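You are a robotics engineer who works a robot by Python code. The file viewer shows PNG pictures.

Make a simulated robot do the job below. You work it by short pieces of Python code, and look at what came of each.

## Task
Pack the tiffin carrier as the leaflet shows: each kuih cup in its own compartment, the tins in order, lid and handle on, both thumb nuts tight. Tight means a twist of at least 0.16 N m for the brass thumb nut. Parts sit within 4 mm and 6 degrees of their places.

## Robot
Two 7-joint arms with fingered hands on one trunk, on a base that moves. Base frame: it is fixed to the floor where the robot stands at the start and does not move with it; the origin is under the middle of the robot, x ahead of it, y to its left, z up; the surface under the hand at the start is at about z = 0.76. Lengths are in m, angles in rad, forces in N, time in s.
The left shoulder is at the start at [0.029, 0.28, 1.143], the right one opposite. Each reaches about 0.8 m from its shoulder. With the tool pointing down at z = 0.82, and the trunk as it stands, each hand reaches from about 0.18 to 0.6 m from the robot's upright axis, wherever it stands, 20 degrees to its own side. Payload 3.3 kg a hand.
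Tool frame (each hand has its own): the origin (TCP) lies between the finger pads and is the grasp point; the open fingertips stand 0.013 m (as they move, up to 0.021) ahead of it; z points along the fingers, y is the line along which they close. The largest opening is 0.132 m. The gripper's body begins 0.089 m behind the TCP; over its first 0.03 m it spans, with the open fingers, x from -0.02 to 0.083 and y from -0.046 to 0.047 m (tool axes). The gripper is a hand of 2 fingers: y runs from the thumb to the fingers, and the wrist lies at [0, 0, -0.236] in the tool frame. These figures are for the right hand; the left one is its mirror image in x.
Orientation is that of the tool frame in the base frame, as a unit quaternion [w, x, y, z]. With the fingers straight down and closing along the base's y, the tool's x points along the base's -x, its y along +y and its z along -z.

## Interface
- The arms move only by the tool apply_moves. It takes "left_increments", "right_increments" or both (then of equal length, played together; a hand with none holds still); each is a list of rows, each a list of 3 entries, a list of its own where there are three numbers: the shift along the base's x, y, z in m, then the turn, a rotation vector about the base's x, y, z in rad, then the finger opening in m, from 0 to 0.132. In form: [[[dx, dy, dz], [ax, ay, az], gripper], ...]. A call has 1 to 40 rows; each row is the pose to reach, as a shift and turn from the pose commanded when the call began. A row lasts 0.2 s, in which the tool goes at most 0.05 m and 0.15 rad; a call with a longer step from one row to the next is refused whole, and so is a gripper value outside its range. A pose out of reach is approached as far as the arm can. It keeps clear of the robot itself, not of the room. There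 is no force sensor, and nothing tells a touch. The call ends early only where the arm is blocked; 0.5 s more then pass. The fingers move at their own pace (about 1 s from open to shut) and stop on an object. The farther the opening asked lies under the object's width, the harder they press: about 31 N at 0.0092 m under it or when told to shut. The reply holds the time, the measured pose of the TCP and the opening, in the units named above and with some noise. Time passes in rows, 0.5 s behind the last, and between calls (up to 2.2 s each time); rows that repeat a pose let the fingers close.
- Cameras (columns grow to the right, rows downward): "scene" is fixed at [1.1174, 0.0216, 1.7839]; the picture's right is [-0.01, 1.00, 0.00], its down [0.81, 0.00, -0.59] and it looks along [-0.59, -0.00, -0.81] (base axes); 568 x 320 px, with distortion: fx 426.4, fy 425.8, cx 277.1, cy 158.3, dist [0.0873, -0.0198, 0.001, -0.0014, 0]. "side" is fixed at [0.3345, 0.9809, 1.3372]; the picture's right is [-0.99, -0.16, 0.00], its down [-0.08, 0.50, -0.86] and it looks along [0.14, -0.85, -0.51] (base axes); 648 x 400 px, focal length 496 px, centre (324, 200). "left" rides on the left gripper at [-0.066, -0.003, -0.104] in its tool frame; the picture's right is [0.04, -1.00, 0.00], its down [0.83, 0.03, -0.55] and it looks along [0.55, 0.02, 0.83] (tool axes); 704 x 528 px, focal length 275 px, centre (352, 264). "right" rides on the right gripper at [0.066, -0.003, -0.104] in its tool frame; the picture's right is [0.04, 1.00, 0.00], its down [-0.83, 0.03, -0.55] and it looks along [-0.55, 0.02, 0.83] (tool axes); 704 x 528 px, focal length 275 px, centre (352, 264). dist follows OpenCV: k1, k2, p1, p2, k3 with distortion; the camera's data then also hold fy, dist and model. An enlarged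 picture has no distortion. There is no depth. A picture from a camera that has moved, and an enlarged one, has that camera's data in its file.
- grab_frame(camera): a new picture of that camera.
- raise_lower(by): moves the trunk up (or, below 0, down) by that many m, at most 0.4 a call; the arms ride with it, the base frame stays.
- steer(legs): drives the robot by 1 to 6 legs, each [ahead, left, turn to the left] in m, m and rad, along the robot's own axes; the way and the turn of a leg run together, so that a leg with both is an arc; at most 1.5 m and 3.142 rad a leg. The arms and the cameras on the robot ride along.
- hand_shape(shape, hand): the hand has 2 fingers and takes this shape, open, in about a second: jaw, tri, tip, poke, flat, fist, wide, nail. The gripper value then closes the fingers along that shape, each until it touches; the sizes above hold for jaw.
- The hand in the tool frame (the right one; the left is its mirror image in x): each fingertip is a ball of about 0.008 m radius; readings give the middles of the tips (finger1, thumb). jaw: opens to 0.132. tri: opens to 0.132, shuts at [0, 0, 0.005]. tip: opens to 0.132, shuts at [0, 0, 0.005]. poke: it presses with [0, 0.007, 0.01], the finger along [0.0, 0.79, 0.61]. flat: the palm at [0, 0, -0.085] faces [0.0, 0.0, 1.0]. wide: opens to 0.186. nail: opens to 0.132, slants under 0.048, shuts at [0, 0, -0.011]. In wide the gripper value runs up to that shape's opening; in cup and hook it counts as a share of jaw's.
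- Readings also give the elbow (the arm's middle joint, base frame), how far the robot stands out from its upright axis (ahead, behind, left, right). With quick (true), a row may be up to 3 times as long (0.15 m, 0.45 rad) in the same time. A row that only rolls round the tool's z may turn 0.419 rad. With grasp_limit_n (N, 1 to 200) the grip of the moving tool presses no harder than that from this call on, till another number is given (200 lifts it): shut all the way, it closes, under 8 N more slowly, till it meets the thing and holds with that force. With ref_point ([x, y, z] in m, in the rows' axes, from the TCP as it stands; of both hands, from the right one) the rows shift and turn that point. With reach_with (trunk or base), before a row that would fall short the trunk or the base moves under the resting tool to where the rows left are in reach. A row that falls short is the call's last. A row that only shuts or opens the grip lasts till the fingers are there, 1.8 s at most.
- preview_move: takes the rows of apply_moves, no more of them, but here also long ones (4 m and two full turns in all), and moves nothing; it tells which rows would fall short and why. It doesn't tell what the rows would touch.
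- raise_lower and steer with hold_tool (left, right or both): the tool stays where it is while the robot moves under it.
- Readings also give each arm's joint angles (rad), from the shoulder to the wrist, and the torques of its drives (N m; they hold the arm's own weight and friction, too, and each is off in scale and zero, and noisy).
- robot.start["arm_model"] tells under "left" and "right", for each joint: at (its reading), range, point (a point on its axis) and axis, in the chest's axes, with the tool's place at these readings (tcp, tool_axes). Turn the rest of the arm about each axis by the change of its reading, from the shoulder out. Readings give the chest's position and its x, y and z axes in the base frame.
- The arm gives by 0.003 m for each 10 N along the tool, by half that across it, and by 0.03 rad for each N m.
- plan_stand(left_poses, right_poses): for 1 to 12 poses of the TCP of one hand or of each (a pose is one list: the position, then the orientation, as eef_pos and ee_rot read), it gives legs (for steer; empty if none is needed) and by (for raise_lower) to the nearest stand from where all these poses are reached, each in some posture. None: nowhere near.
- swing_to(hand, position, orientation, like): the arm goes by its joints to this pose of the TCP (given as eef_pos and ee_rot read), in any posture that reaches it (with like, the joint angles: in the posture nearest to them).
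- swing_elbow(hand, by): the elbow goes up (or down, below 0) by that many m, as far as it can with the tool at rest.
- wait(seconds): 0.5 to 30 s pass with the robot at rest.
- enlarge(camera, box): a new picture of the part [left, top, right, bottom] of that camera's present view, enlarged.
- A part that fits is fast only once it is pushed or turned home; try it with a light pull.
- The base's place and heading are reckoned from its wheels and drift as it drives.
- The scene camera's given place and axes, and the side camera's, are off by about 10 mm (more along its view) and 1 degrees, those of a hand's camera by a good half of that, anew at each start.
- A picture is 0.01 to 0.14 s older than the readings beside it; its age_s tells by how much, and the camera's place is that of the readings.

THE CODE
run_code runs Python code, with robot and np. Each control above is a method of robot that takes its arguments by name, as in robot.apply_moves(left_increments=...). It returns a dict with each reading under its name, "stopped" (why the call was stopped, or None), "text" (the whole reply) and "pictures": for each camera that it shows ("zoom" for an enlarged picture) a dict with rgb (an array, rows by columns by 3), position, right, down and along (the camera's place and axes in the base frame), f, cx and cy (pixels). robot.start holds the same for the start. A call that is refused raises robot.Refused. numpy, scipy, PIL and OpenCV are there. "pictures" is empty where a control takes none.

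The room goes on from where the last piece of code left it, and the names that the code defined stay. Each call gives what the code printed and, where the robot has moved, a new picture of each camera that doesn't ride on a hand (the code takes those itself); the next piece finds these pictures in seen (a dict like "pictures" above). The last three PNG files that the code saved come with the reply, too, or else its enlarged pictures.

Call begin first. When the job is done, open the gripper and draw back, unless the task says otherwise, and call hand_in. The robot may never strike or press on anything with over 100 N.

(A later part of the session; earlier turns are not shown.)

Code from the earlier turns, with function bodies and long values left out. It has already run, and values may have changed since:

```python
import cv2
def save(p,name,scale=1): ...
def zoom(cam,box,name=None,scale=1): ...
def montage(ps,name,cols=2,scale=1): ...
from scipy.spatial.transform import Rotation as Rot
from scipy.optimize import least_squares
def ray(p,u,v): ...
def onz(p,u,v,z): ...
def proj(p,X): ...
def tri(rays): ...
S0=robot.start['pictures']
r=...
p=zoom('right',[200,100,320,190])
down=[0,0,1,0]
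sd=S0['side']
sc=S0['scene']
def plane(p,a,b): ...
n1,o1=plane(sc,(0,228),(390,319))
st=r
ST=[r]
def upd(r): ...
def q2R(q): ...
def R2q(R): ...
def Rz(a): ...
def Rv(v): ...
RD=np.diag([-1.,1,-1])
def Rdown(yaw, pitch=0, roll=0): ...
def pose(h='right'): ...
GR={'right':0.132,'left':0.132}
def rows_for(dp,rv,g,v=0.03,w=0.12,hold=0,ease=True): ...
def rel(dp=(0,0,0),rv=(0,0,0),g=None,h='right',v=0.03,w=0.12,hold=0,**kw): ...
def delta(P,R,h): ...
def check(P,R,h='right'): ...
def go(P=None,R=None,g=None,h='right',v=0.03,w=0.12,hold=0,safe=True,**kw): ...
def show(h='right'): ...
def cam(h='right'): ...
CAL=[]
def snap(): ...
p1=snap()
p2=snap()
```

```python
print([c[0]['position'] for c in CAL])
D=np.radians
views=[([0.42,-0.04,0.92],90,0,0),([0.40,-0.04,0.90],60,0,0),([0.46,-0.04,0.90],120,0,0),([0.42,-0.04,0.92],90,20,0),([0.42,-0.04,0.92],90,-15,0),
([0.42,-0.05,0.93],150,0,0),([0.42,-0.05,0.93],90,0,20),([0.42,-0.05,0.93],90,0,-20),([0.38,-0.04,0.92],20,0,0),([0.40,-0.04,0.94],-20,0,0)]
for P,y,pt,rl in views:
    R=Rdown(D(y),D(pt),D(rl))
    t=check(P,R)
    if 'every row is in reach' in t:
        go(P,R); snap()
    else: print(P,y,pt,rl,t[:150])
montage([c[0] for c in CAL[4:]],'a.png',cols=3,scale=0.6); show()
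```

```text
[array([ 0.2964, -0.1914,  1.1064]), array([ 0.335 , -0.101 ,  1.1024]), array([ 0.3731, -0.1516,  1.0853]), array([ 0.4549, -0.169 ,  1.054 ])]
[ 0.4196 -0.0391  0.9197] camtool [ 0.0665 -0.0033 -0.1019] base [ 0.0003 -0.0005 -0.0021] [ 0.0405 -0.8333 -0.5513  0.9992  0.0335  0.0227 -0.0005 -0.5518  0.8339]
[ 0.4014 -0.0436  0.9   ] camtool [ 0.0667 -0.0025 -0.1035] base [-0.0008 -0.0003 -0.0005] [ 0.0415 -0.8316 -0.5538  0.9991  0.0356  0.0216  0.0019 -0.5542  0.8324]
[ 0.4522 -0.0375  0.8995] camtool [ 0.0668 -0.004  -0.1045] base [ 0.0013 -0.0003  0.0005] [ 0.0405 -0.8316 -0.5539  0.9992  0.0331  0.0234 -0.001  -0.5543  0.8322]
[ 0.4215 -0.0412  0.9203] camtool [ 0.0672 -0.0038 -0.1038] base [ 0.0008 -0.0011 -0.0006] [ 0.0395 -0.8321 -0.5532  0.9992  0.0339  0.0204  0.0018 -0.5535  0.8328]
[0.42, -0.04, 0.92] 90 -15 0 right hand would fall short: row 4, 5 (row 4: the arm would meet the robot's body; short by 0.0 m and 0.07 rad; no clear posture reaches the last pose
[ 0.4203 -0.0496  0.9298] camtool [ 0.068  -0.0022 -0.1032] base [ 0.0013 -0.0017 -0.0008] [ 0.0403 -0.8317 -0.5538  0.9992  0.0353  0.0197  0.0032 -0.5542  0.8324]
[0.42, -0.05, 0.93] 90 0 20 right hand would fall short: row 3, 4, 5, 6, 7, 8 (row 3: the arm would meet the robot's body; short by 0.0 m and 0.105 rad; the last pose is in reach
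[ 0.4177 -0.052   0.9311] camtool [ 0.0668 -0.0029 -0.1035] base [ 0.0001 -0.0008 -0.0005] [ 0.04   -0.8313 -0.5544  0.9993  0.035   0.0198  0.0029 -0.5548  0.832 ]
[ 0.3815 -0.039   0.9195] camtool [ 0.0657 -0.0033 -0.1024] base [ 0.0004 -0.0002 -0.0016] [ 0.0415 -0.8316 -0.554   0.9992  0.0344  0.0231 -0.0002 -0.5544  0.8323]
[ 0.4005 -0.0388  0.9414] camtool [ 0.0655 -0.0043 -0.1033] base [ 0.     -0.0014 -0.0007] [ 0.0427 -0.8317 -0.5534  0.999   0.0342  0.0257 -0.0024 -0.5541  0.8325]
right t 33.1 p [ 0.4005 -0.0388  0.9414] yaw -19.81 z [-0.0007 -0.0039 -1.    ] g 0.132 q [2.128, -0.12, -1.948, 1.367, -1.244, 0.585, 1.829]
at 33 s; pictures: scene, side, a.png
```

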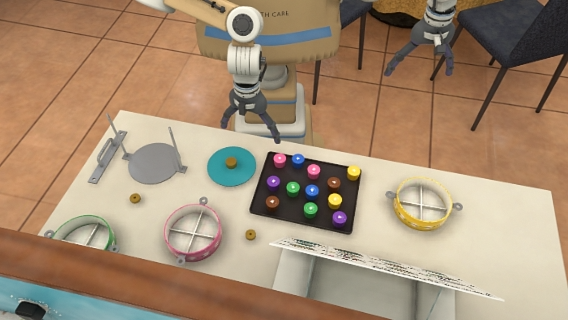

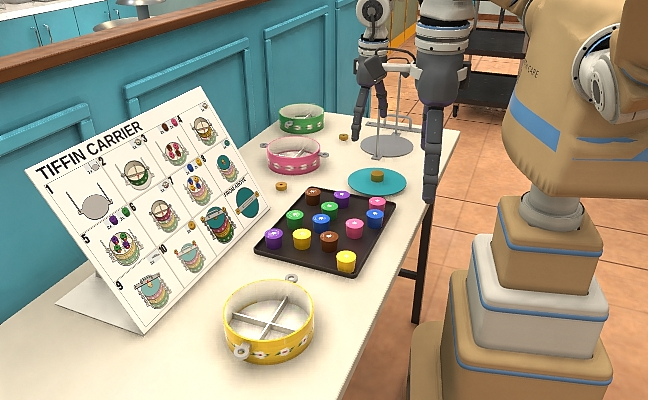

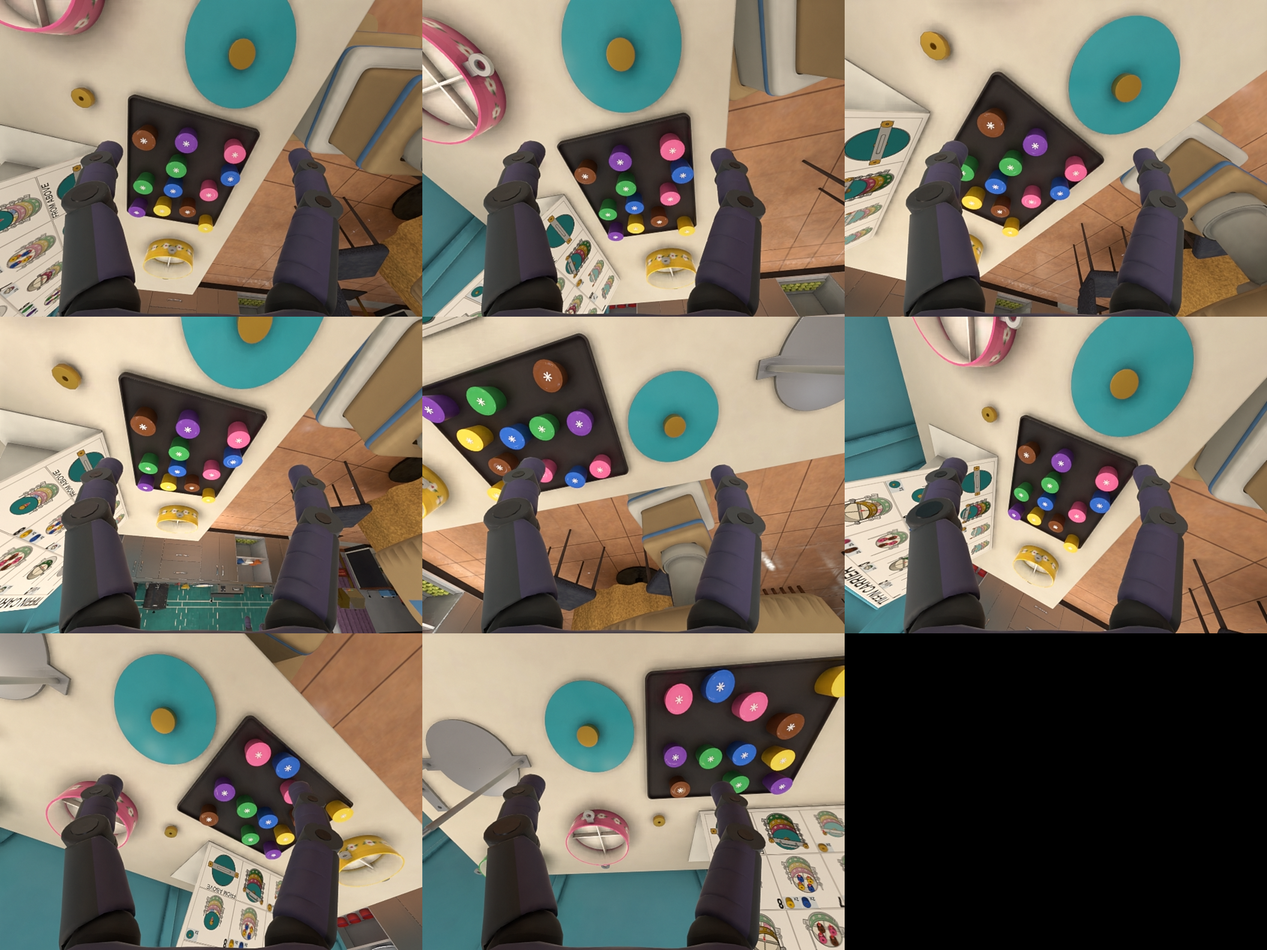

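```python
cupuv={'brown1':(286,271),'purple1':(343,273),'pink1':(407,288),'green1':(325,307),'blue1':(400,319),'green2':(277,330),'blue2':(319,334),'pink2':(369,340),'purple2':(264,362),'yellow2':(301,362),'brown2':(338,363),'yellow1':(362,386)}
CUP={k:onz(CAL[3][0],*v,0.787) for k,v in cupuv.items()}
def find_star(p,X,search=10):
    im=np.asarray(p['rgb']).astype(np.float32)
    uv=proj(p,X)[0]; dist=(X-p['position'])@p['along']
    if dist<0.03: return None
    s=p['f']/dist*0.0055  # star radius in px
    H,W=im.shape[:2]
    m=int(search+2.2*s+3)
    u0,v0=int(round(uv[0])),int(round(uv[1]))
    if u0<s*1.5 or v0<s*1.5 or u0>W-s*1.5 or v0>H-s*1.5: return None
    x0,y0=max(0,u0-m),max(0,v0-m)
    c=im[y0:v0+m+1,x0:u0+m+1]
    mn=c.min(2); sat=(c.max(2)-mn)/(c.max(2)+1)
    k=int(2*s)|1; k=max(k,5)
    th=cv2.morphologyEx(mn,cv2.MORPH_TOPHAT,cv2.getStructuringElement(cv2.MORPH_ELLIPSE,(k+2,k+2)))
    g=cv2.GaussianBlur(th,(0,0),s*0.5)
    yy,xx=np.mgrid[:c.shape[0],:c.shape[1]]
    g[np.hypot(xx+x0-uv[0],yy+y0-uv[1])>search]=0
    iy,ix=np.unravel_index(g.argmax(),g.shape)
    if g.max()<20: return None
    cx,cy=float(ix),float(iy)
    for _ in range(4):
        mk=np.hypot(xx-cx,yy-cy)<s*1.4+1
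        w=np.clip(th-0.25*th[mk].max(),0,None)*mk
        cx,cy=(w*xx).sum()/w.sum(),(w*yy).sum()/w.sum()
    return np.array([cx+x0,cy+y0]),g.max()
def corr(p,x):
    q=dict(p); Rc=np.c_[p['right'],p['down'],p['along']]
    U,_,Vt=np.linalg.svd(Rc);Rc=U@Vt
    R2=Rc@Rv(x[3:6]); q['position']=np.array(p['position'])+Rc@x[:3]
    q['right'],q['down'],q['along']=R2.T
    return q
names=list(CUP); xm=np.zeros(6)
for it,srch in enumerate([9,7,4]):
    obs=[]
    for i,(p,_,_) in enumerate(CAL):
        for j,n in enumerate(names):
            o=find_star(corr(p,xm),CUP[n],srch)
            if o is not None: obs.append((i,j,o[0]))
    def res(x):
        ps=[corr(c[0],x[:6]) for c in CAL]; X=x[6:].reshape(-1,3)
        return np.concatenate([proj(ps[i],X[j])[0]-(uv+0.5) for i,j,uv in obs])
    sol=least_squares(res,np.r_[xm,np.array([CUP[n] for n in names]).ravel()],loss='soft_l1',f_scale=0.5)
    xm=sol.x[:6]; CUP={n:sol.x[6+3*j:9+3*j] for j,n in enumerate(names)}
    e=res(sol.x).reshape(-1,2); print(len(obs),xm,np.median(np.hypot(*e.T)))
for i in range(len(CAL)):
    ee=np.array([e[k] for k,o in enumerate(obs) if o[0]==i]); print(i,len(ee),np.median(ee,0),np.median(np.abs(ee-np.median(ee,0)),0))
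for n in names: print(n,CUP[n])
```

```text
136 [ 0.004  -0.0027 -0.0007 -0.0053 -0.0011  0.002 ] 0.4336216351510317
136 [ 0.004  -0.0028 -0.0007 -0.0056 -0.0012  0.0022] 0.4648002590492281
136 [ 0.004  -0.0028 -0.0007 -0.0056 -0.0012  0.0022] 0.4647493525588484
0 10 [-0.5218  0.1975] [0.0949 0.093 ]
1 11 [ 0.015  -0.1874] [0.0567 0.0799]
2 11 [-0.0558  0.2388] [0.0973 0.1234]
3 12 [0.1373 0.0743] [0.067  0.0378]
4 12 [-0.3296  0.2042] [0.1835 0.1105]
5 12 [-0.0498  0.3387] [0.058  0.1511]
6 11 [ 0.5214 -0.9704] [0.1108 0.0835]
7 12 [ 0.1479 -0.2733] [0.0949 0.0777]
8 12 [-0.0705  0.6012] [0.0932 0.1317]
9 12 [-0.1529 -0.53  ] [0.0744 0.2252]
10 10 [0.1021 0.6552] [0.072  0.0646]
11 11 [ 0.1226 -0.3999] [0.0723 0.1158]
brown1 [0.519  0.0157 0.7942]
purple1 [0.4533 0.0179 0.794 ]
pink1 [0.3741 0.0357 0.7938]
green1 [0.4731 0.0715 0.7941]
blue1 [0.3756 0.0884 0.7936]
green2 [0.5385 0.1159 0.7946]
blue2 [0.4828 0.1228 0.7942]
pink2 [0.4133 0.1301 0.7952]
purple2 [0.5658 0.1901 0.7941]
yellow2 [0.511  0.1825 0.7947]
brown2 [0.4573 0.1841 0.7942]
yellow1 [0.4176 0.2431 0.794 ]
at 33 s; pictures: none, as the robot has not moved
```

```python
def camR(p):
    U,_,Vt=np.linalg.svd(np.c_[p['right'],p['down'],p['along']]);return U@Vt
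# nominal mount from the mean of readings
tn=np.mean([R.T@(p['position']-P) for p,P,R in CAL],0); Rn=Rot.from_matrix([R.T@camR(p) for p,P,R in CAL]).mean().as_matrix()
print(tn,Rn)
nv=len(CAL)
def mkcam(p,pos,Rc):
    q=dict(p);q['position']=pos;q['right'],q['down'],q['along']=Rc.T;return q
def resB(x,detail=False):
    m=x[:6];X=x[6:42].reshape(-1,3);dv=x[42:].reshape(-1,6)
    out=[];ps=[];a=[];b=[]
    for i,(p,P,R) in enumerate(CAL):
        Pt=P+dv[i,:3];Rt=Rv(dv[i,3:])@R
        pc=Pt+Rt@tn;Rc=Rt@Rn
        ps.append(corr(mkcam(p,pc,Rc),m))
        a.append(dv[i]); b.append(np.r_[pc-p['position'],Rot.from_matrix(Rc@camR(p).T).as_rotvec()])
    a=np.array(a);b=np.array(b)
    e=np.concatenate([proj(ps[i],X[j])[0]-(uv+0.5) for i,j,uv in obs])
    if detail: return e,a,b
    sg=np.array([.0006]*3+[.0015]*3)
    return np.r_[e/0.1,(a/sg).ravel(),(b/sg).ravel()]
sol=least_squares(resB,np.r_[xm,np.array([CUP[n] for n in names]).ravel(),np.zeros(6*nv)],loss='soft_l1',x_scale=0.001)
e,a,b=resB(sol.x,True);print(sol.x[:6],np.median(np.abs(e)));print('eef',a.std(0),'cam',b.std(0))
J=sol.jac;print('sd',np.sqrt(np.diag(np.linalg.inv(J.T@J)))[:6])
print(sol.x[6:42].reshape(-1,3))
```

```text
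[ 0.0666 -0.0033 -0.1033] [[ 0.0412 -0.8321 -0.553 ]
 [ 0.9992  0.0344  0.0226]
 [ 0.0003 -0.5535  0.8329]]
[ 0.0034 -0.0024 -0.0008 -0.0038  0.0033 -0.0005] 0.04517062498010205
eef [0.0004 0.0007 0.0003 0.0013 0.001  0.0008] cam [0.0004 0.0006 0.0005 0.0009 0.0005 0.0007]
sd [0.0003 0.0007 0.0011 0.0008 0.0016 0.0023]
[[0.5184 0.0164 0.7938]
 [0.4527 0.0183 0.7937]
 [0.3732 0.0359 0.7934]
 [0.4722 0.0722 0.7937]
 [0.3745 0.0888 0.7932]
 [0.5379 0.1172 0.7938]
 [0.4817 0.1236 0.7938]
 [0.4122 0.1313 0.7939]
 [0.5644 0.1914 0.7937]
 [0.5097 0.1837 0.794 ]
 [0.4559 0.1851 0.7935]
 [0.4157 0.2439 0.7935]]
at 33 s; pictures: none, as the robot has not moved
```

```python
MOUNT={'right':dict(tn=tn.copy(),Rn=Rn.copy(),m=sol.x[:6].copy())}
CUP={n:sol.x[6+3*j:9+3*j].copy() for j,n in enumerate(names)}
def fuse(p,h='right',PR=None):
    M=MOUNT[h];P,R=pose(h) if PR is None else PR
    R2=camR(p)@M['Rn'].T; P2=p['position']-R2@M['tn']
    if np.linalg.norm(P2-P)>0.005: print('pose sources differ',P2-P)
    Rt=Rot.from_matrix([R,R2]).mean(weights=[0.35,0.65]).as_matrix(); Pt=(P+P2)/2
    q=corr(mkcam(p,Pt+Rt@M['tn'],Rt@M['Rn']),M['m']); q['P']=Pt;q['R']=Rt;q['raw']=(p['position'].copy(),camR(p),P,R)
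    return q
def view(h='right',wait=True):
    if wait: upd(robot.wait(seconds=0.5))
    return fuse(cam(h),h)
def zview(v,X=None,half=0.02,uv=None,wpx=None,h='right'):
    # enlarged picture round a 3D point, carrying the pose of view v
    if uv is None:
        uv=proj(v,X)[0]; wpx=2*half*v['f']/((X-v['position'])@v['along'])*4/3
    wpx=min(max(wpx,118),704); hp=wpx*0.75
    l=min(max(uv[0]-wpx/2,0),704-wpx); t=min(max(uv[1]-hp/2,0),528-hp)
    z=robot.enlarge(camera=h,box=[int(l),int(t),int(l+wpx),int(t+hp)])['pictures']['zoom']
    q=dict(v); q.update(rgb=z['rgb'],f=z['f'],cx=z['cx'],cy=z['cy']); return q
go([0.38,-0.15,1.0],Rdown(D(-16)))
go([0.385,-0.34,0.99],Rdown(D(-16))); v1=view(); save(v1,'a.png',1.5); show()
```

```text
right t 38.0 p [ 0.3855 -0.3392  0.9904] yaw -15.98 z [-0.0006 -0.004  -1.    ] g 0.132 q [2.491, 0.665, -2.323, 1.82, -1.281, 0.595, 1.264]
at 38 s; pictures: scene, side, a.png
```

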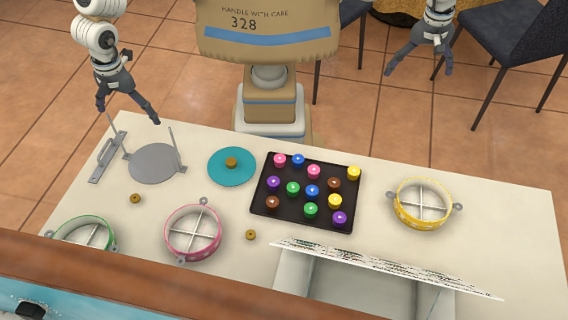

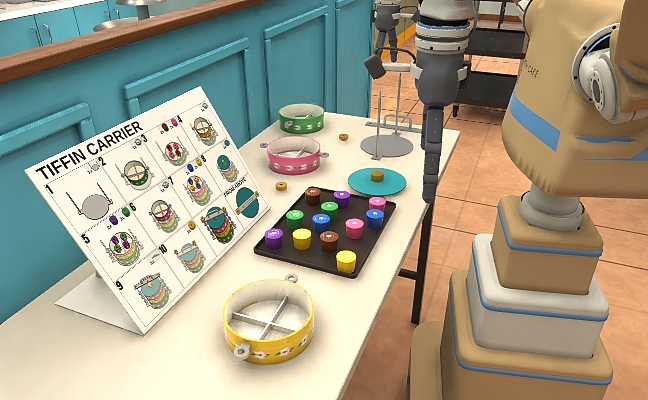

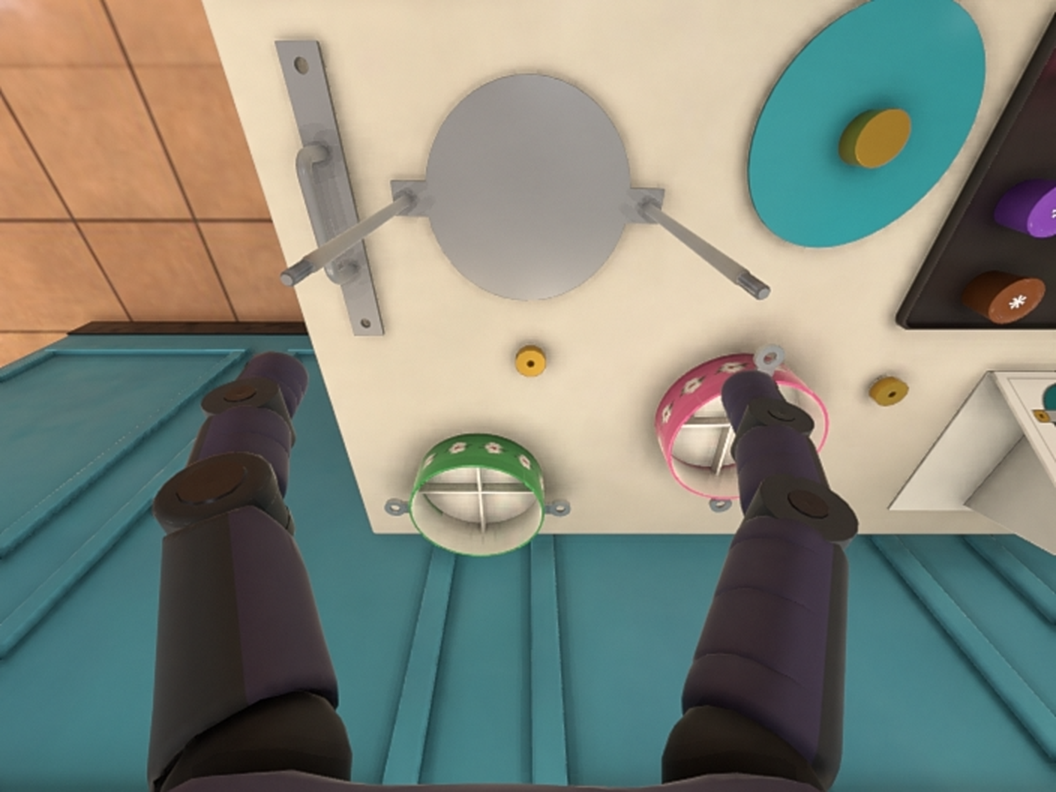

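```python
bA=onz(v1,410/1.5,198/1.5,0.764);bB=onz(v1,647/1.5,205/1.5,0.764);print(bA,bB,np.linalg.norm(bA-bB))
for b_,uv in [(bA,(288,280)),(bB,(762,292))]:
    print(tri([(b_,np.array([0,0,1.])),ray(v1,uv[0]/1.5,uv[1]/1.5)]))
FE={'tipA':np.r_[bA[:2],0.93],'tipB':np.r_[bB[:2],0.93],'baseA':bA,'baseB':bB,'h1':onz(v1,301/1.5,65/1.5,0.764),'h2':onz(v1,365/1.5,323/1.5,0.764),'nut1':onz(v1,530/1.5,363/1.5,0.77),'knob':onz(v1,882/1.5,137/1.5,0.785)}
print(FE)
def grabset(v,F,half=0.016):
    out={'full':v}
    for k,X in F.items():
        uv=proj(v,X)[0]
        if 0<uv[0]<704 and 0<uv[1]<528 and (X-v['position'])@v['along']>0: out[k]=zview(v,X,half)
    return out
VS=[grabset(v1,FE)]
montage([VS[0][k] for k in FE if k in VS[0]],'a.png',cols=3,scale=0.7)
```

```text
[ 0.3457 -0.4143  0.764 ] [ 0.3905 -0.2472  0.764 ] 0.17296162590474032
(array([ 0.3459, -0.4142,  0.9473]), [0.00020100200504168515, 0.00020100200504170686])
(array([ 0.3909, -0.2476,  0.945 ]), [0.0005219914121893937, 0.0005219914121895454])
{'tipA': array([ 0.3457, -0.4143,  0.93  ]), 'tipB': array([ 0.3905, -0.2472,  0.93  ]), 'baseA': array([ 0.3457, -0.4143,  0.764 ]), 'baseB': array([ 0.3905, -0.2472,  0.764 ]), 'h1': array([ 0.259 , -0.4511,  0.764 ]), 'h2': array([ 0.4281, -0.4899,  0.764 ]), 'nut1': array([ 0.496 , -0.3603,  0.77  ]), 'knob': array([ 0.3808, -0.1045,  0.785 ])}
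at 38 s; pictures: a.png
```

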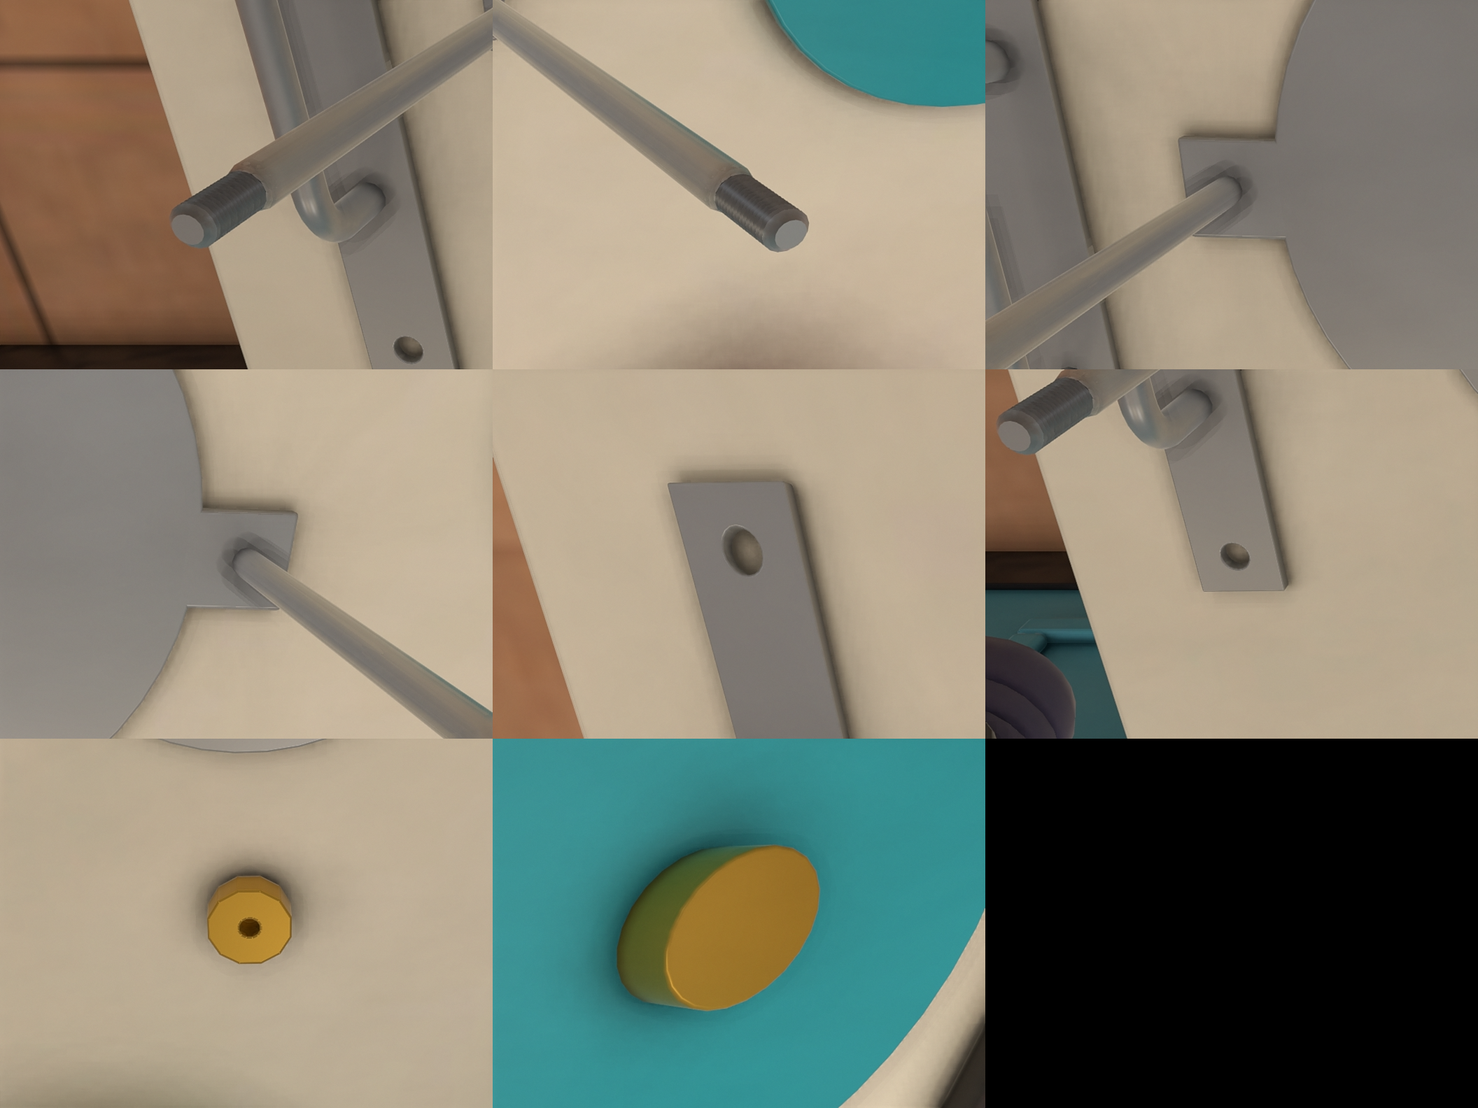

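```python
FE['tipA'][2]=FE['tipB'][2]=0.946
views=[([0.31,-0.33,1.0],-16),([0.37,-0.40,1.0],40),([0.37,-0.41,1.0],74),([0.44,-0.36,1.0],130),([0.44,-0.34,1.0],164),([0.40,-0.28,1.0],74),([0.38,-0.26,1.0],-16),([0.38,-0.26,1.0],-70)]
for P,y in views:
    R=Rdown(D(y)); t=check(P,R)
    if 'every row is in reach' in t:
        go(P,R); VS.append(grabset(view(),FE)); 
    else: print(P,y,t[:250])
show()
montage([v['full'] for v in VS],'a.png',cols=3,scale=0.65)
```

```text
right t 60.1 p [ 0.3814 -0.259   1.0014] yaw -69.89 z [ 0.0023  0.0033 -1.    ] g 0.132 q [2.438, 0.525, -2.143, 1.861, -1.267, 0.632, 2.447]
at 60 s; pictures: scene, side, a.png
```

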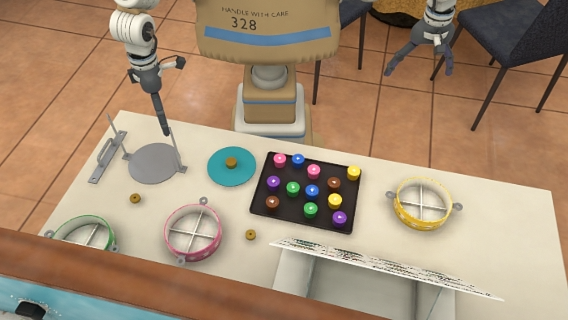

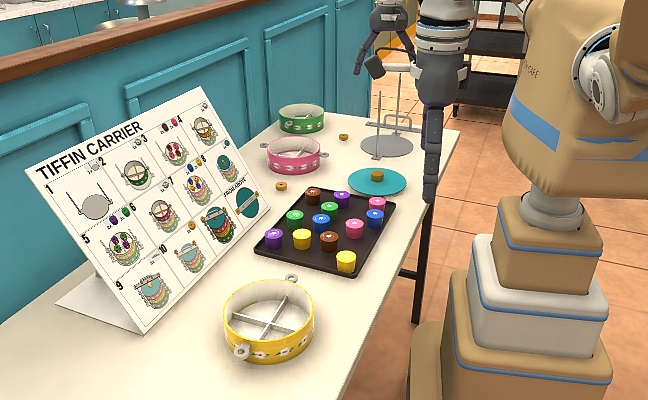

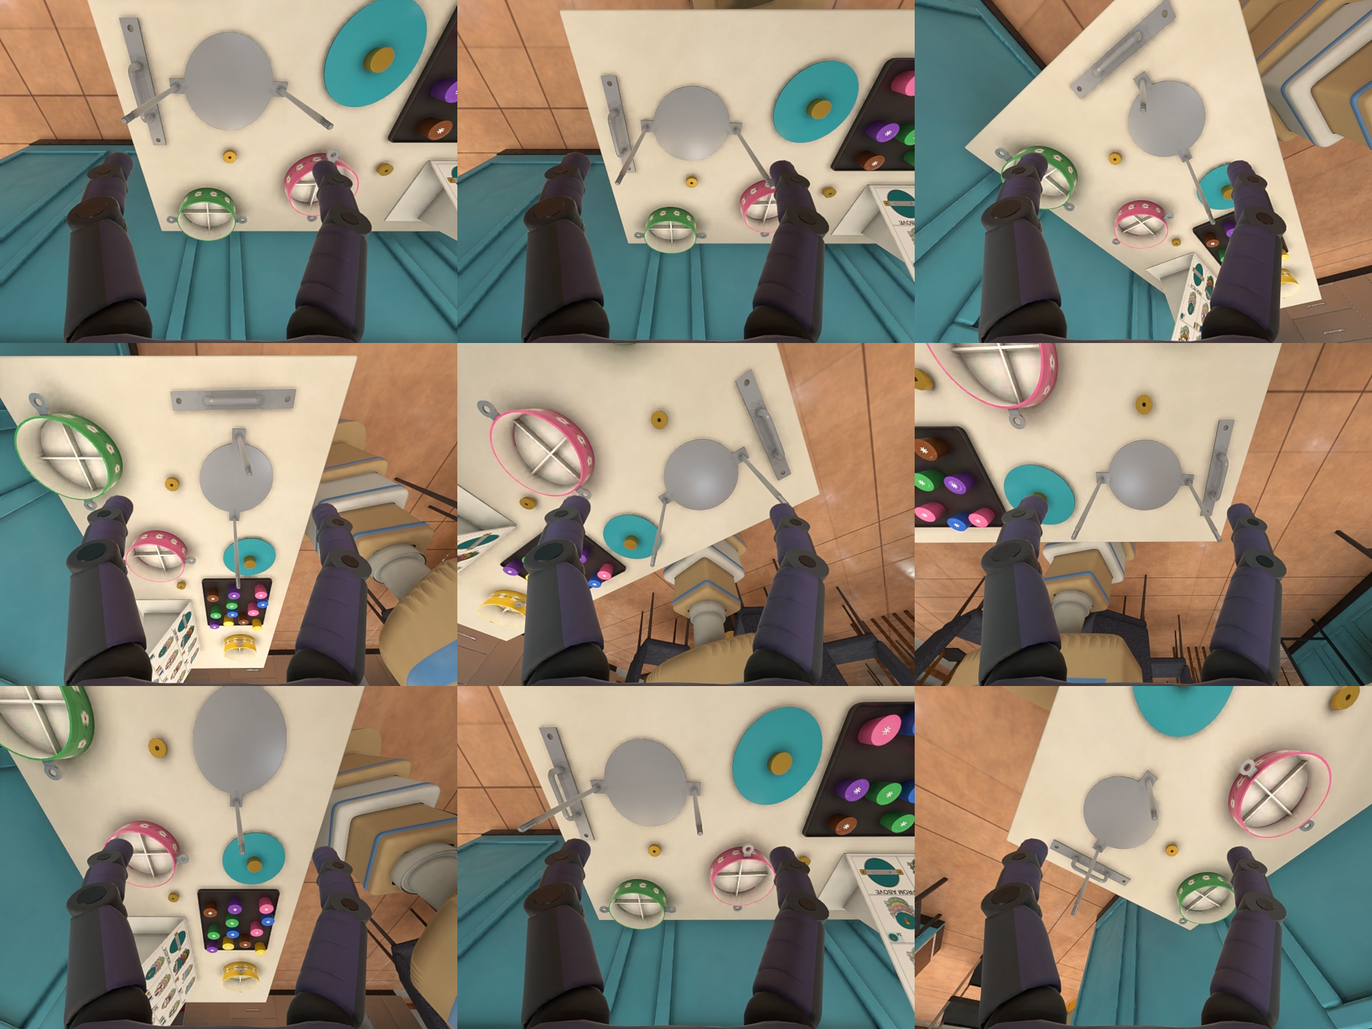

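```python
from scipy import ndimage as ndi
def circ(c,r,n=48,R=None,a0=0,a1=2*np.pi):
    t=np.linspace(a0,a1,n,endpoint=False)
    P=np.c_[np.cos(t),np.sin(t),0*t]; T=np.c_[-np.sin(t),np.cos(t),0*t]
    if R is not None: P=P@R.T;T=T@R.T
    return np.array(c)+r*P,T
def seg(a,b,n=20):
    a=np.array(a,float);b=np.array(b,float);s=np.linspace(0,1,n)[:,None]
    return a+(b-a)*s,np.tile((b-a)/np.linalg.norm(b-a),(n,1))
def cat(*cs): return np.vstack([c[0] for c in cs]),np.vstack([c[1] for c in cs])
def prep(p,sig=1.0):
    key='_sm%g'%sig
    if p.get(key+'id')!=id(p['rgb']):
        p[key]=cv2.GaussianBlur(np.asarray(p['rgb']).astype(np.float32),(0,0),sig);p[key+'id']=id(p['rgb'])
    return p[key]
def edges(p,P,T,srch,sig=1.0,chan=None,pol=0,thr=2.0):
    im=prep(p,sig); uv=proj(p,P); t=proj(p,P+T*1e-4)-uv; t/=np.linalg.norm(t,axis=1)[:,None]+1e-12
    n=np.c_[t[:,1],-t[:,0]]
    s=np.arange(-srch-1,srch+1.01,0.5)
    pts=uv[:,None,:]+n[:,None,:]*s[None,:,None]-0.5
    H,W=im.shape[:2]
    ok=(pts[...,0].min(1)>0)&(pts[...,0].max(1)<W-1)&(pts[...,1].min(1)>0)&(pts[...,1].max(1)<H-1)
    pr=cv2.remap(im,pts[...,0].astype(np.float32),pts[...,1].astype(np.float32),cv2.INTER_LINEAR)
    if chan is not None:
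        f=chan(pr); g=(f[:,2:]-f[:,:-2]); g=np.abs(g) if np.all(pol==0) else g*np.reshape(pol,(-1,1))
    else: g=np.linalg.norm(pr[:,2:]-pr[:,:-2],axis=2)
    ss=s[1:-1]; gw=g*np.exp(-0.5*(ss/(srch*0.9))**2)
    k=np.clip(gw.argmax(1),1,len(ss)-2); i=np.arange(len(k))
    a,b,c=g[i,k-1],g[i,k],g[i,k+1]; den=a-2*b+c
    off=ss[k]+0.5*np.clip(np.where(den<-1e-6,0.5*(a-c)/np.where(den==0,1,den),0),-1,1)
    ok&=(b>thr)&(np.abs(off)<srch)
    return uv+n*off[:,None],n,ok
def fit(model,x0,pics,sched=(8,4,2,2),sig=1.0,prior=None,chan=None,pol=0,fs=0.5,thr=2.0):
    # model(x,k) -> (P,T) for picture k
    x=np.array(x0,float)
    for s in sched:
        E=[edges(p,*model(x,k),s,sig,chan,pol,thr) for k,p in enumerate(pics)]
        def res(x):
            o=[((proj(p,model(x,k)[0])-e)*n).sum(1)[ok] for k,(p,(e,n,ok)) in enumerate(zip(pics,E))]
            if prior is not None: o.append(prior(x))
            return np.concatenate(o)
        sol=least_squares(res,x,loss='cauchy',f_scale=max(fs,s/4),x_scale=0.001); x=sol.x
    r=res(x); return x,dict(n=len(r),med=float(np.median(np.abs(r))),inl=float(np.mean(np.abs(r)<1.0)),tot=sum(len(e[2]) for e in E))
def overlay(p,P,col=(255,0,0),crop=None,scale=1,im=None):
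    if im is None:
        im=np.asarray(p['rgb']).astype(np.uint8).copy()
        if scale!=1: im=cv2.resize(im,None,fx=scale,fy=scale,interpolation=cv2.INTER_CUBIC)
    for u,v in proj(p,P)*scale:
        if -10<u<im.shape[1]+10 and -10<v<im.shape[0]+10: cv2.circle(im,(int((u-0.5)*16),int((v-0.5)*16)),14,col,-1,cv2.LINE_AA,4)
    return im
def cropat(im,uv,h=60,out=240):
    M=np.array([[out/(2*h),0,-(uv[0]-h)*out/(2*h)],[0,out/(2*h),-(uv[1]-h)*out/(2*h)]])
    return cv2.warpAffine(im,M,(out,out),flags=cv2.INTER_CUBIC)
ims=[]
for k in ['tipA','tipB','h1','h2','nut1']:
    for v in VS:
        if k in v: ims.append(cropat(overlay(v[k],circ(FE[k],0.002,12)[0]),proj(v[k],FE[k])[0],50,160))
        else: ims.append(np.zeros((160,160,3),np.uint8))
montage(ims,'a.png',cols=9)
```

```text
at 60 s; pictures: a.png
```

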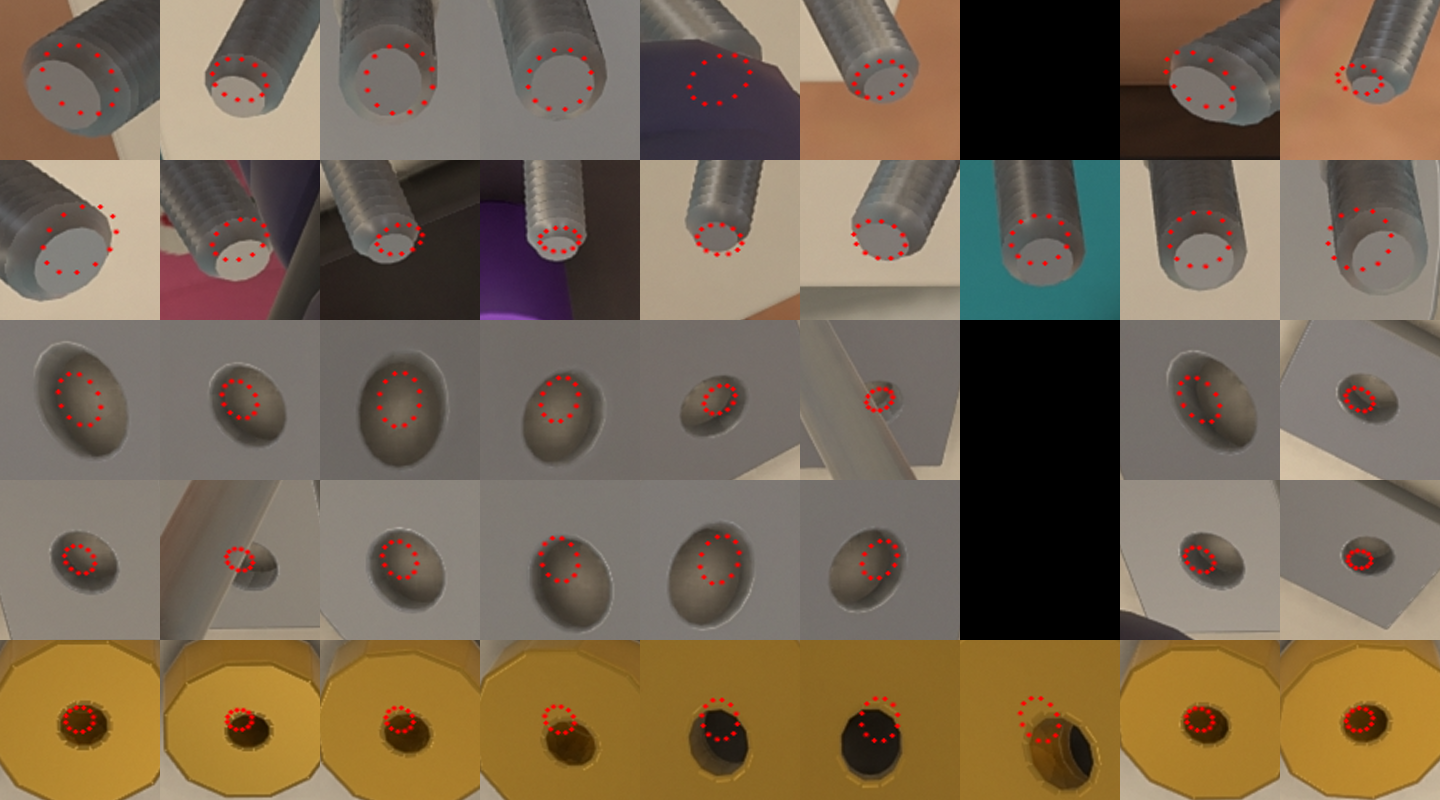

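```python
pick={'tipA':{0:(63,93),1:(78,96),2:(69,80),3:(82,84),5:(85,84),7:(82,94),8:(88,82)},
'tipB':{0:(72,100),1:(83,101),2:(75,87),3:(76,87),4:(77,81),5:(82,81),6:(85,100),7:(83,99),8:(103,100)},
'h1':{0:(82,81),1:(87,85),2:(82,91),3:(83,95),4:(73,86),7:(92,82),8:(88,78)},
'h2':{0:(84,82),2:(87,89),3:(90,103),4:(71,95),5:(67,90),7:(92,81),8:(87,75)},
'nut1':{0:(82,85),1:(87,91),2:(87,94),3:(90,105),4:(79,103),5:(71,103),6:(104,116),7:(87,85),8:(85,83)}}
rad={'tipA':0.0018,'tipB':0.0018,'h1':0.0042,'h2':0.0042,'nut1':0.0031}
obs2=[];ims=[]
for j,k in enumerate(pick):
    rs=[]
    for i in range(9):
        if i not in pick[k]: ims.append(np.zeros((160,160,3),np.uint8));continue
        p=VS[i][k]; uv0=proj(p,FE[k])[0]; uv=uv0+(np.array(pick[k][i])-80)/1.6
        X=onz(p,*uv,FE[k][2])
        x,inf=fit(lambda x,_:circ([x[0],x[1],X[2]],x[2]),[X[0],X[1],rad[k]],[p],sched=(3,2),prior=lambda x:np.array([(x[2]-rad[k])/0.0001]))
        X=np.r_[x[:2],X[2]]; rs.append(x[2])
        obs2.append((i,j,proj(VS[i]['full'],X)[0])); ims.append(cropat(overlay(p,circ(X,x[2],16)[0]),uv0,50,160))
    print(k,np.array(rs)*1000)
montage(ims,'a.png',cols=9)
ALLV=[(p['position'],camR(p),P,R) for p,P,R in CAL]+[v['full']['raw'] for v in VS]
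ALLO=[(i,j,uv+0.5) for i,j,uv in obs]+[(i+len(CAL),j+12,uv) for i,j,uv in obs2]
X0=np.array([CUP[n] for n in names]+[FE[k] for k in pick])
def BA(ALLV,ALLO,X0,M):
    nX=len(X0);oi=np.array([o[0] for o in ALLO]);oj=np.array([o[1] for o in ALLO]);ouv=np.array([o[2] for o in ALLO])
    pc0=np.array([v[0] for v in ALLV]);Rc0=np.array([v[1] for v in ALLV]);P0=np.array([v[2] for v in ALLV]);R0_=np.array([v[3] for v in ALLV])
    def rs(x,detail=False):
        m=x[:6];X=x[6:6+3*nX].reshape(-1,3);dv=x[6+3*nX:].reshape(-1,6)
        Rt=Rot.from_rotvec(dv[:,3:]).as_matrix()@R0_;Pt=P0+dv[:,:3]
        pc=Pt+Rt@M['tn'];Rc=Rt@M['Rn']
        b=np.c_[pc-pc0,Rot.from_matrix(Rc@Rc0.transpose(0,2,1)).as_rotvec()]
        pc2=pc+Rc@m[:3];Rc2=Rc@Rv(m[3:])
        Y=np.einsum('nij,ni->nj',Rc2[oi],X[oj]-pc2[oi])
        e=np.array([352,264])+274.8*Y[:,:2]/Y[:,2:]-ouv
        if detail: return e,dv,b
        return np.r_[e.ravel()/0.08,(dv/np.array([.0006]*3+[.0013]*3)).ravel(),(b/np.array([.0006]*3+[.001]*3)).ravel()]
    s=least_squares(rs,np.r_[M['m'],X0.ravel(),np.zeros(6*len(ALLV))],loss='soft_l1',f_scale=2,x_scale=0.001)
    e,a,b=rs(s.x,True);print('m',s.x[:6],'med',np.median(np.abs(e)),'eef',a.std(0),'cam',b.std(0));print('sd',np.sqrt(np.diag(np.linalg.inv(s.jac.T@s.jac)))[:6])
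    return s.x[:6],s.x[6:6+3*nX].reshape(-1,3),a
m,X,dv=BA(ALLV,ALLO,X0,MOUNT['right'])
print(X); print('rod spacing',np.linalg.norm(X[12]-X[13]),'holes',np.linalg.norm(X[14]-X[15]))
```

```text
tipA [1.9853 1.9765 1.9689 1.9629 1.9567 1.9845 1.7844]
tipB [1.9757 1.997  1.9839 2.0018 1.9584 1.9602 1.9865 1.976  1.9619]
h1 [4.3197 4.2992 4.2456 4.2489 4.2675 4.2962 4.2584]
h2 [4.3448 4.3302 4.3109 4.2954 4.2907 4.4308 4.3255]
nut1 [3.3729 3.4194 3.3375 3.3206 3.3227 3.2033 3.3282 3.339  3.3329]
m [ 0.0031 -0.0024 -0.0015 -0.0035  0.0032  0.0004] med 0.03941108161905049 eef [0.0005 0.0007 0.0003 0.0014 0.001  0.0009] cam [0.0005 0.0006 0.0005 0.0009 0.0005 0.0006]
sd [0.0002 0.0006 0.0009 0.0004 0.001  0.0014]
[[ 0.5189  0.0166  0.7935]
 [ 0.4529  0.0185  0.7933]
 [ 0.3732  0.0361  0.7932]
 [ 0.4725  0.0725  0.7934]
 [ 0.3745  0.0892  0.793 ]
 [ 0.5385  0.1176  0.7935]
 [ 0.4821  0.1241  0.7935]
 [ 0.4124  0.1318  0.7938]
 [ 0.5652  0.1921  0.7933]
 [ 0.5103  0.1844  0.7937]
 [ 0.4563  0.1858  0.7932]
 [ 0.416   0.2448  0.7932]
 [ 0.3458 -0.4146  0.947 ]
 [ 0.3914 -0.2475  0.9471]
 [ 0.259  -0.45    0.7647]
 [ 0.4279 -0.4884  0.7647]
 [ 0.4948 -0.3589  0.7739]]
rod spacing 0.1732393519648719 holes 0.17323628127612808
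at 60 s; pictures: a.png
```

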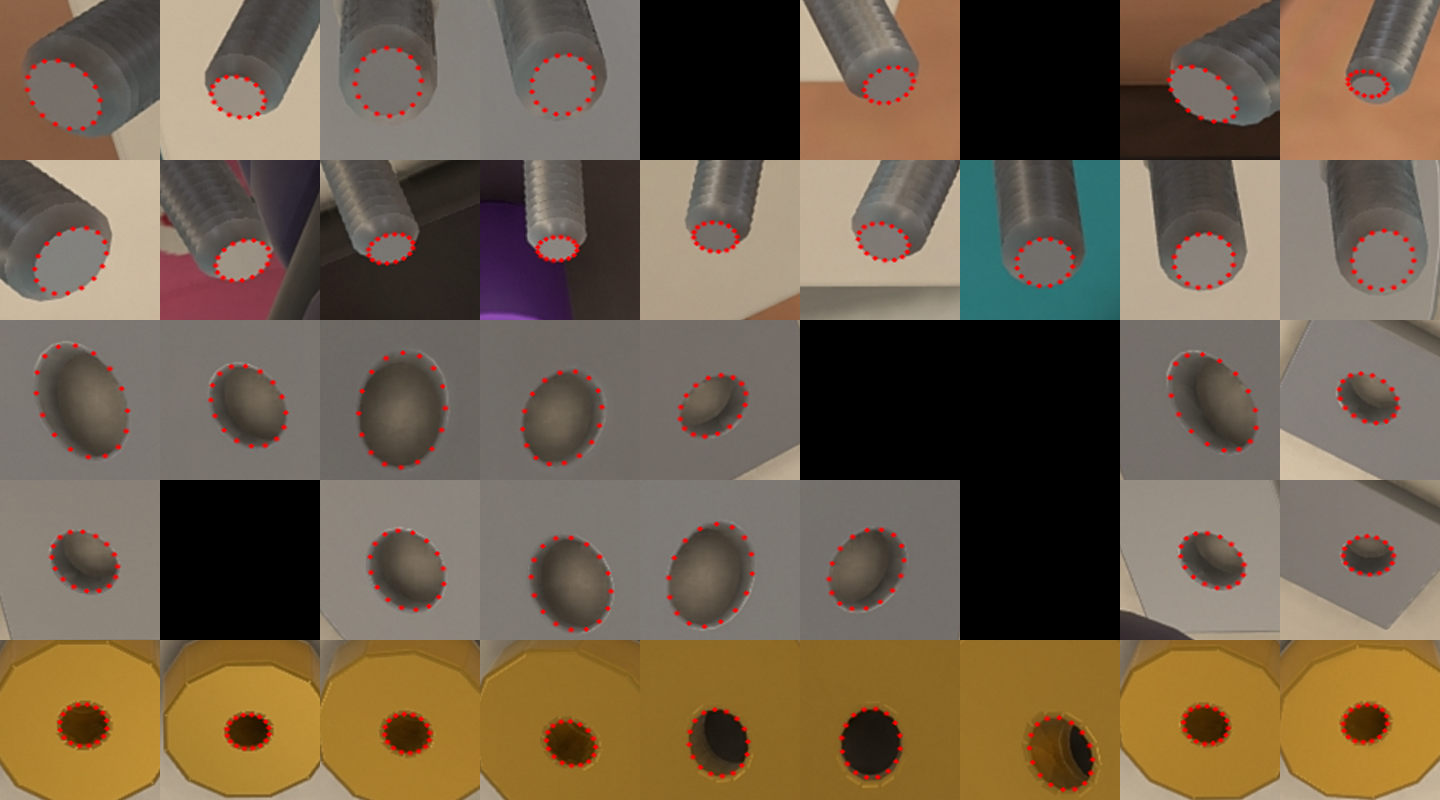

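```python
MOUNT['right']['m']=m.copy()
CUP={n:X[j].copy() for j,n in enumerate(names)}
for j,k in enumerate(pick): FE[k]=X[12+j].copy()
def refined(i,p):
    pc,Rc,P,R=ALLV[i];M=MOUNT['right'];Pt=P+dv[i,:3];Rt=Rv(dv[i,3:])@R
    q=corr(mkcam(p,Pt+Rt@M['tn'],Rt@M['Rn']),M['m']);q['P']=Pt;q['R']=Rt;return q
VR=[{k:refined(len(CAL)+i,p) for k,p in v.items()} for i,v in enumerate(VS)]
CR=[refined(i,c[0]) for i,c in enumerate(CAL)]
go([0.46,-0.18,1.0],Rdown(D(-13)))
go([0.52,-0.16,0.90],Rdown(D(-13),D(10))); v=view(); 
c=np.array([0.61,-0.185,0.79])
TV=[zview(v,c,0.085)]
go([0.50,-0.13,0.88],Rdown(D(-50),D(15))); v=view(); TV.append(zview(v,c,0.085))
go([0.52,-0.24,0.99],Rdown(D(40),D(10))); v=view(); TV.append(zview(v,c,0.085))
go([0.53,-0.23,0.90],Rdown(D(60),D(0))); v=view(); TV.append(zview(v,c,0.085))
montage(TV,'a.png');show()
```

```text
right t 73.0 p [ 0.5307 -0.2287  0.9017] yaw 60.26 z [-0.003   0.0052 -1.    ] g 0.132 q [1.96, 0.052, -2.391, 0.836, -1.169, 0.787, -0.251]
at 73 s; pictures: scene, side, a.png
```

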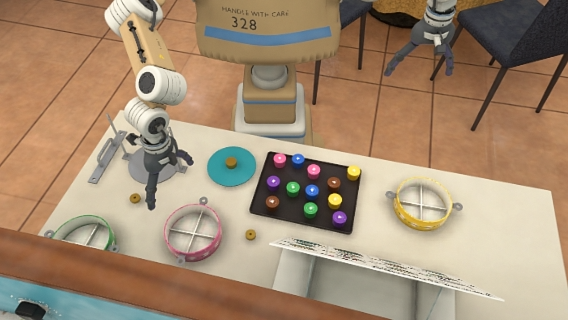

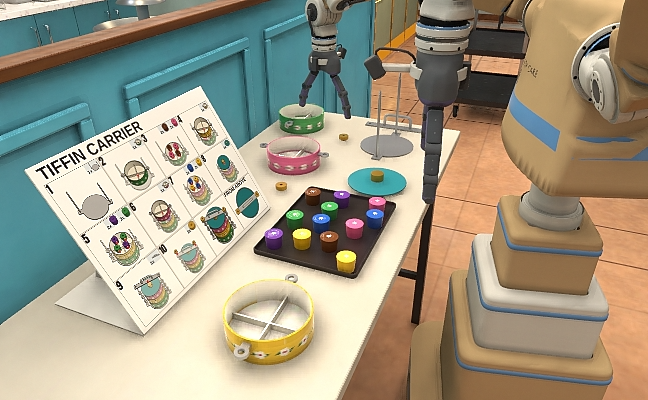

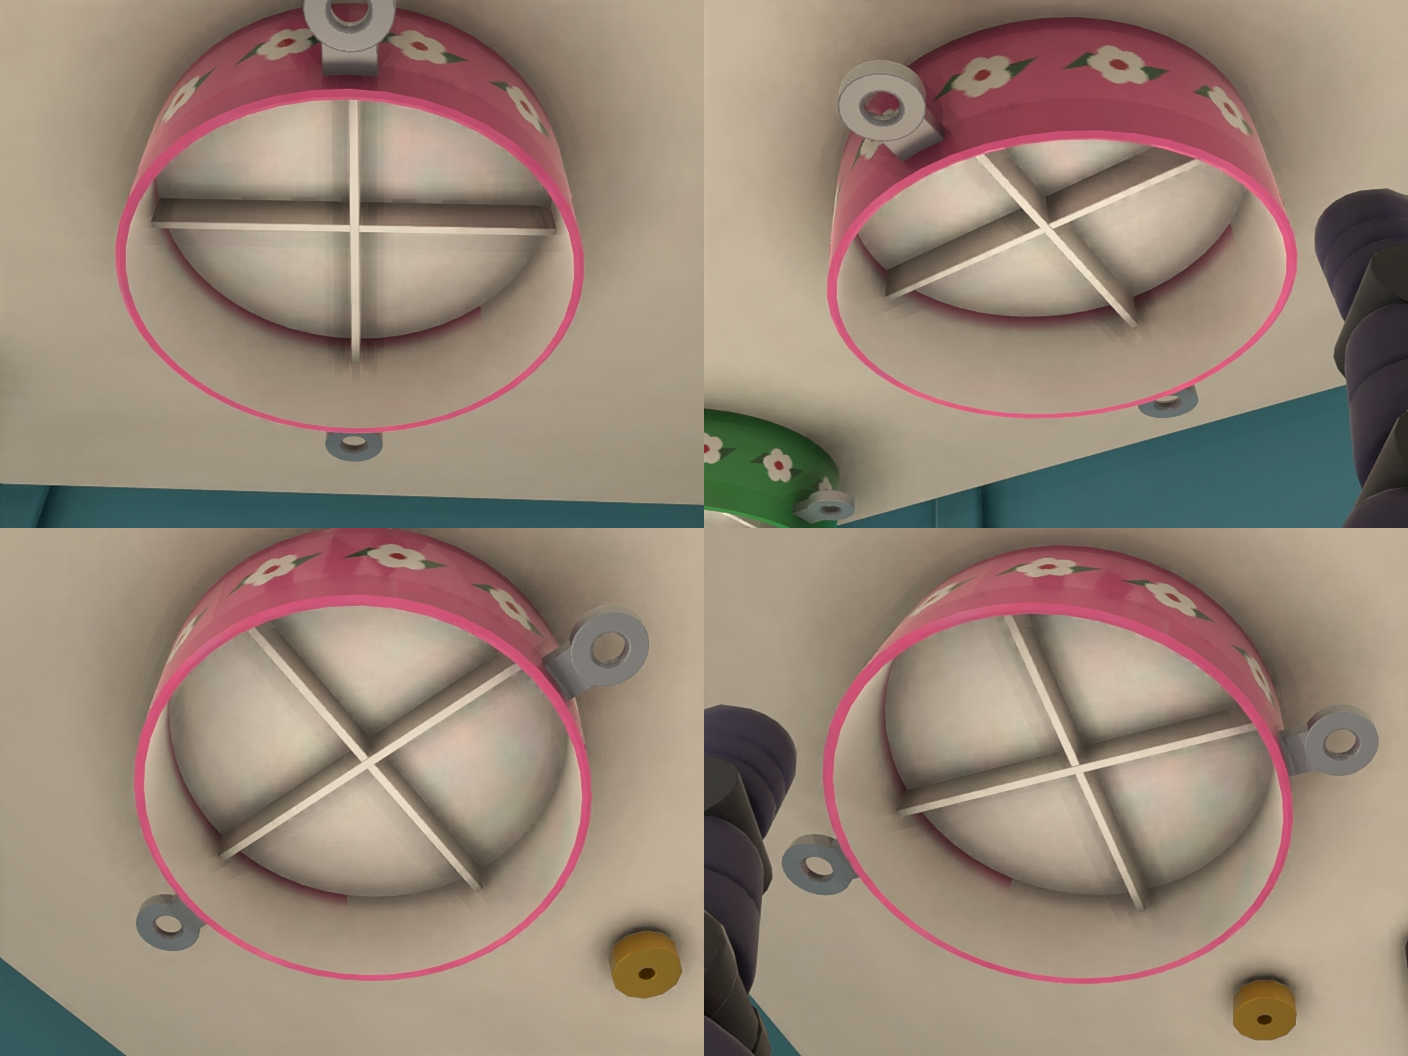

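```python
def triv(vs,d): return tri([ray(vs[i],*uv) for i,uv in d.items()])
xc,e=triv(TV,{0:(354,228),1:(343,228),2:(368,235),3:(375,241)});print('cross',xc,e)
e1,e=triv(TV,{1:(178,105),2:(610,121),3:(638,214)});print('ear1',e1,e)
e2,e=triv(TV,{0:(354,441),2:(168,396),3:(114,338)});print('ear2',e2,e,np.linalg.norm(e1-e2))
n2,e=triv(TV,{2:(647,445),3:(561,491)});print('nut2',n2,e)
# rim with the pink/non-pink edge
pk=lambda a:a[...,0]-a[...,1]
def rimmodel(x,k):
    return cat(circ([x[0],x[1],x[2]],x[3],90),circ([x[0],x[1],x[2]],x[4],90))
def rimin(x,k): return circ([x[0],x[1],x[2]],x[3],120)
x,inf=fit(rimin,[xc[0],xc[1],0.81,0.066],TV,sched=(25,12,6,3,2),chan=pk,pol=1);print(x,inf)
x2,inf=fit(rimin,[x[0],x[1],x[2],x[3]+0.002],TV,sched=(6,3,2),chan=pk,pol=-1);print(x2,inf)
montage([overlay(p,np.vstack([rimin(x,0)[0],rimin(x2,0)[0]]),(0,0,255)) for p in TV],'a.png')
```

```text
cross [ 0.6049 -0.1841  0.777 ] [0.0001308740141115998, 0.0001463964931201379, 0.0004202533175486535, 0.00029830659968829037]
ear1 [ 0.5203 -0.1666  0.7998] [0.00011134301580818055, 0.00018942319065100963, 7.96786385336553e-05]
ear2 [ 0.691  -0.2017  0.798 ] [9.477308429281154e-05, 0.000570689458182039, 0.000515612026321818] 0.1743068548983786
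nut2 [ 0.6037 -0.0426  0.7767] [0.00033521914220634424, 0.0003352191422062983]
[ 0.6053 -0.1842  0.8079  0.0695] {'n': 468, 'med': 0.5255791484521163, 'inl': 0.7585470085470085, 'tot': 480}
[ 0.6057 -0.1819  0.8076  0.0687] {'n': 110, 'med': 0.519831233522499, 'inl': 0.7272727272727273, 'tot': 480}
at 73 s; pictures: a.png
```

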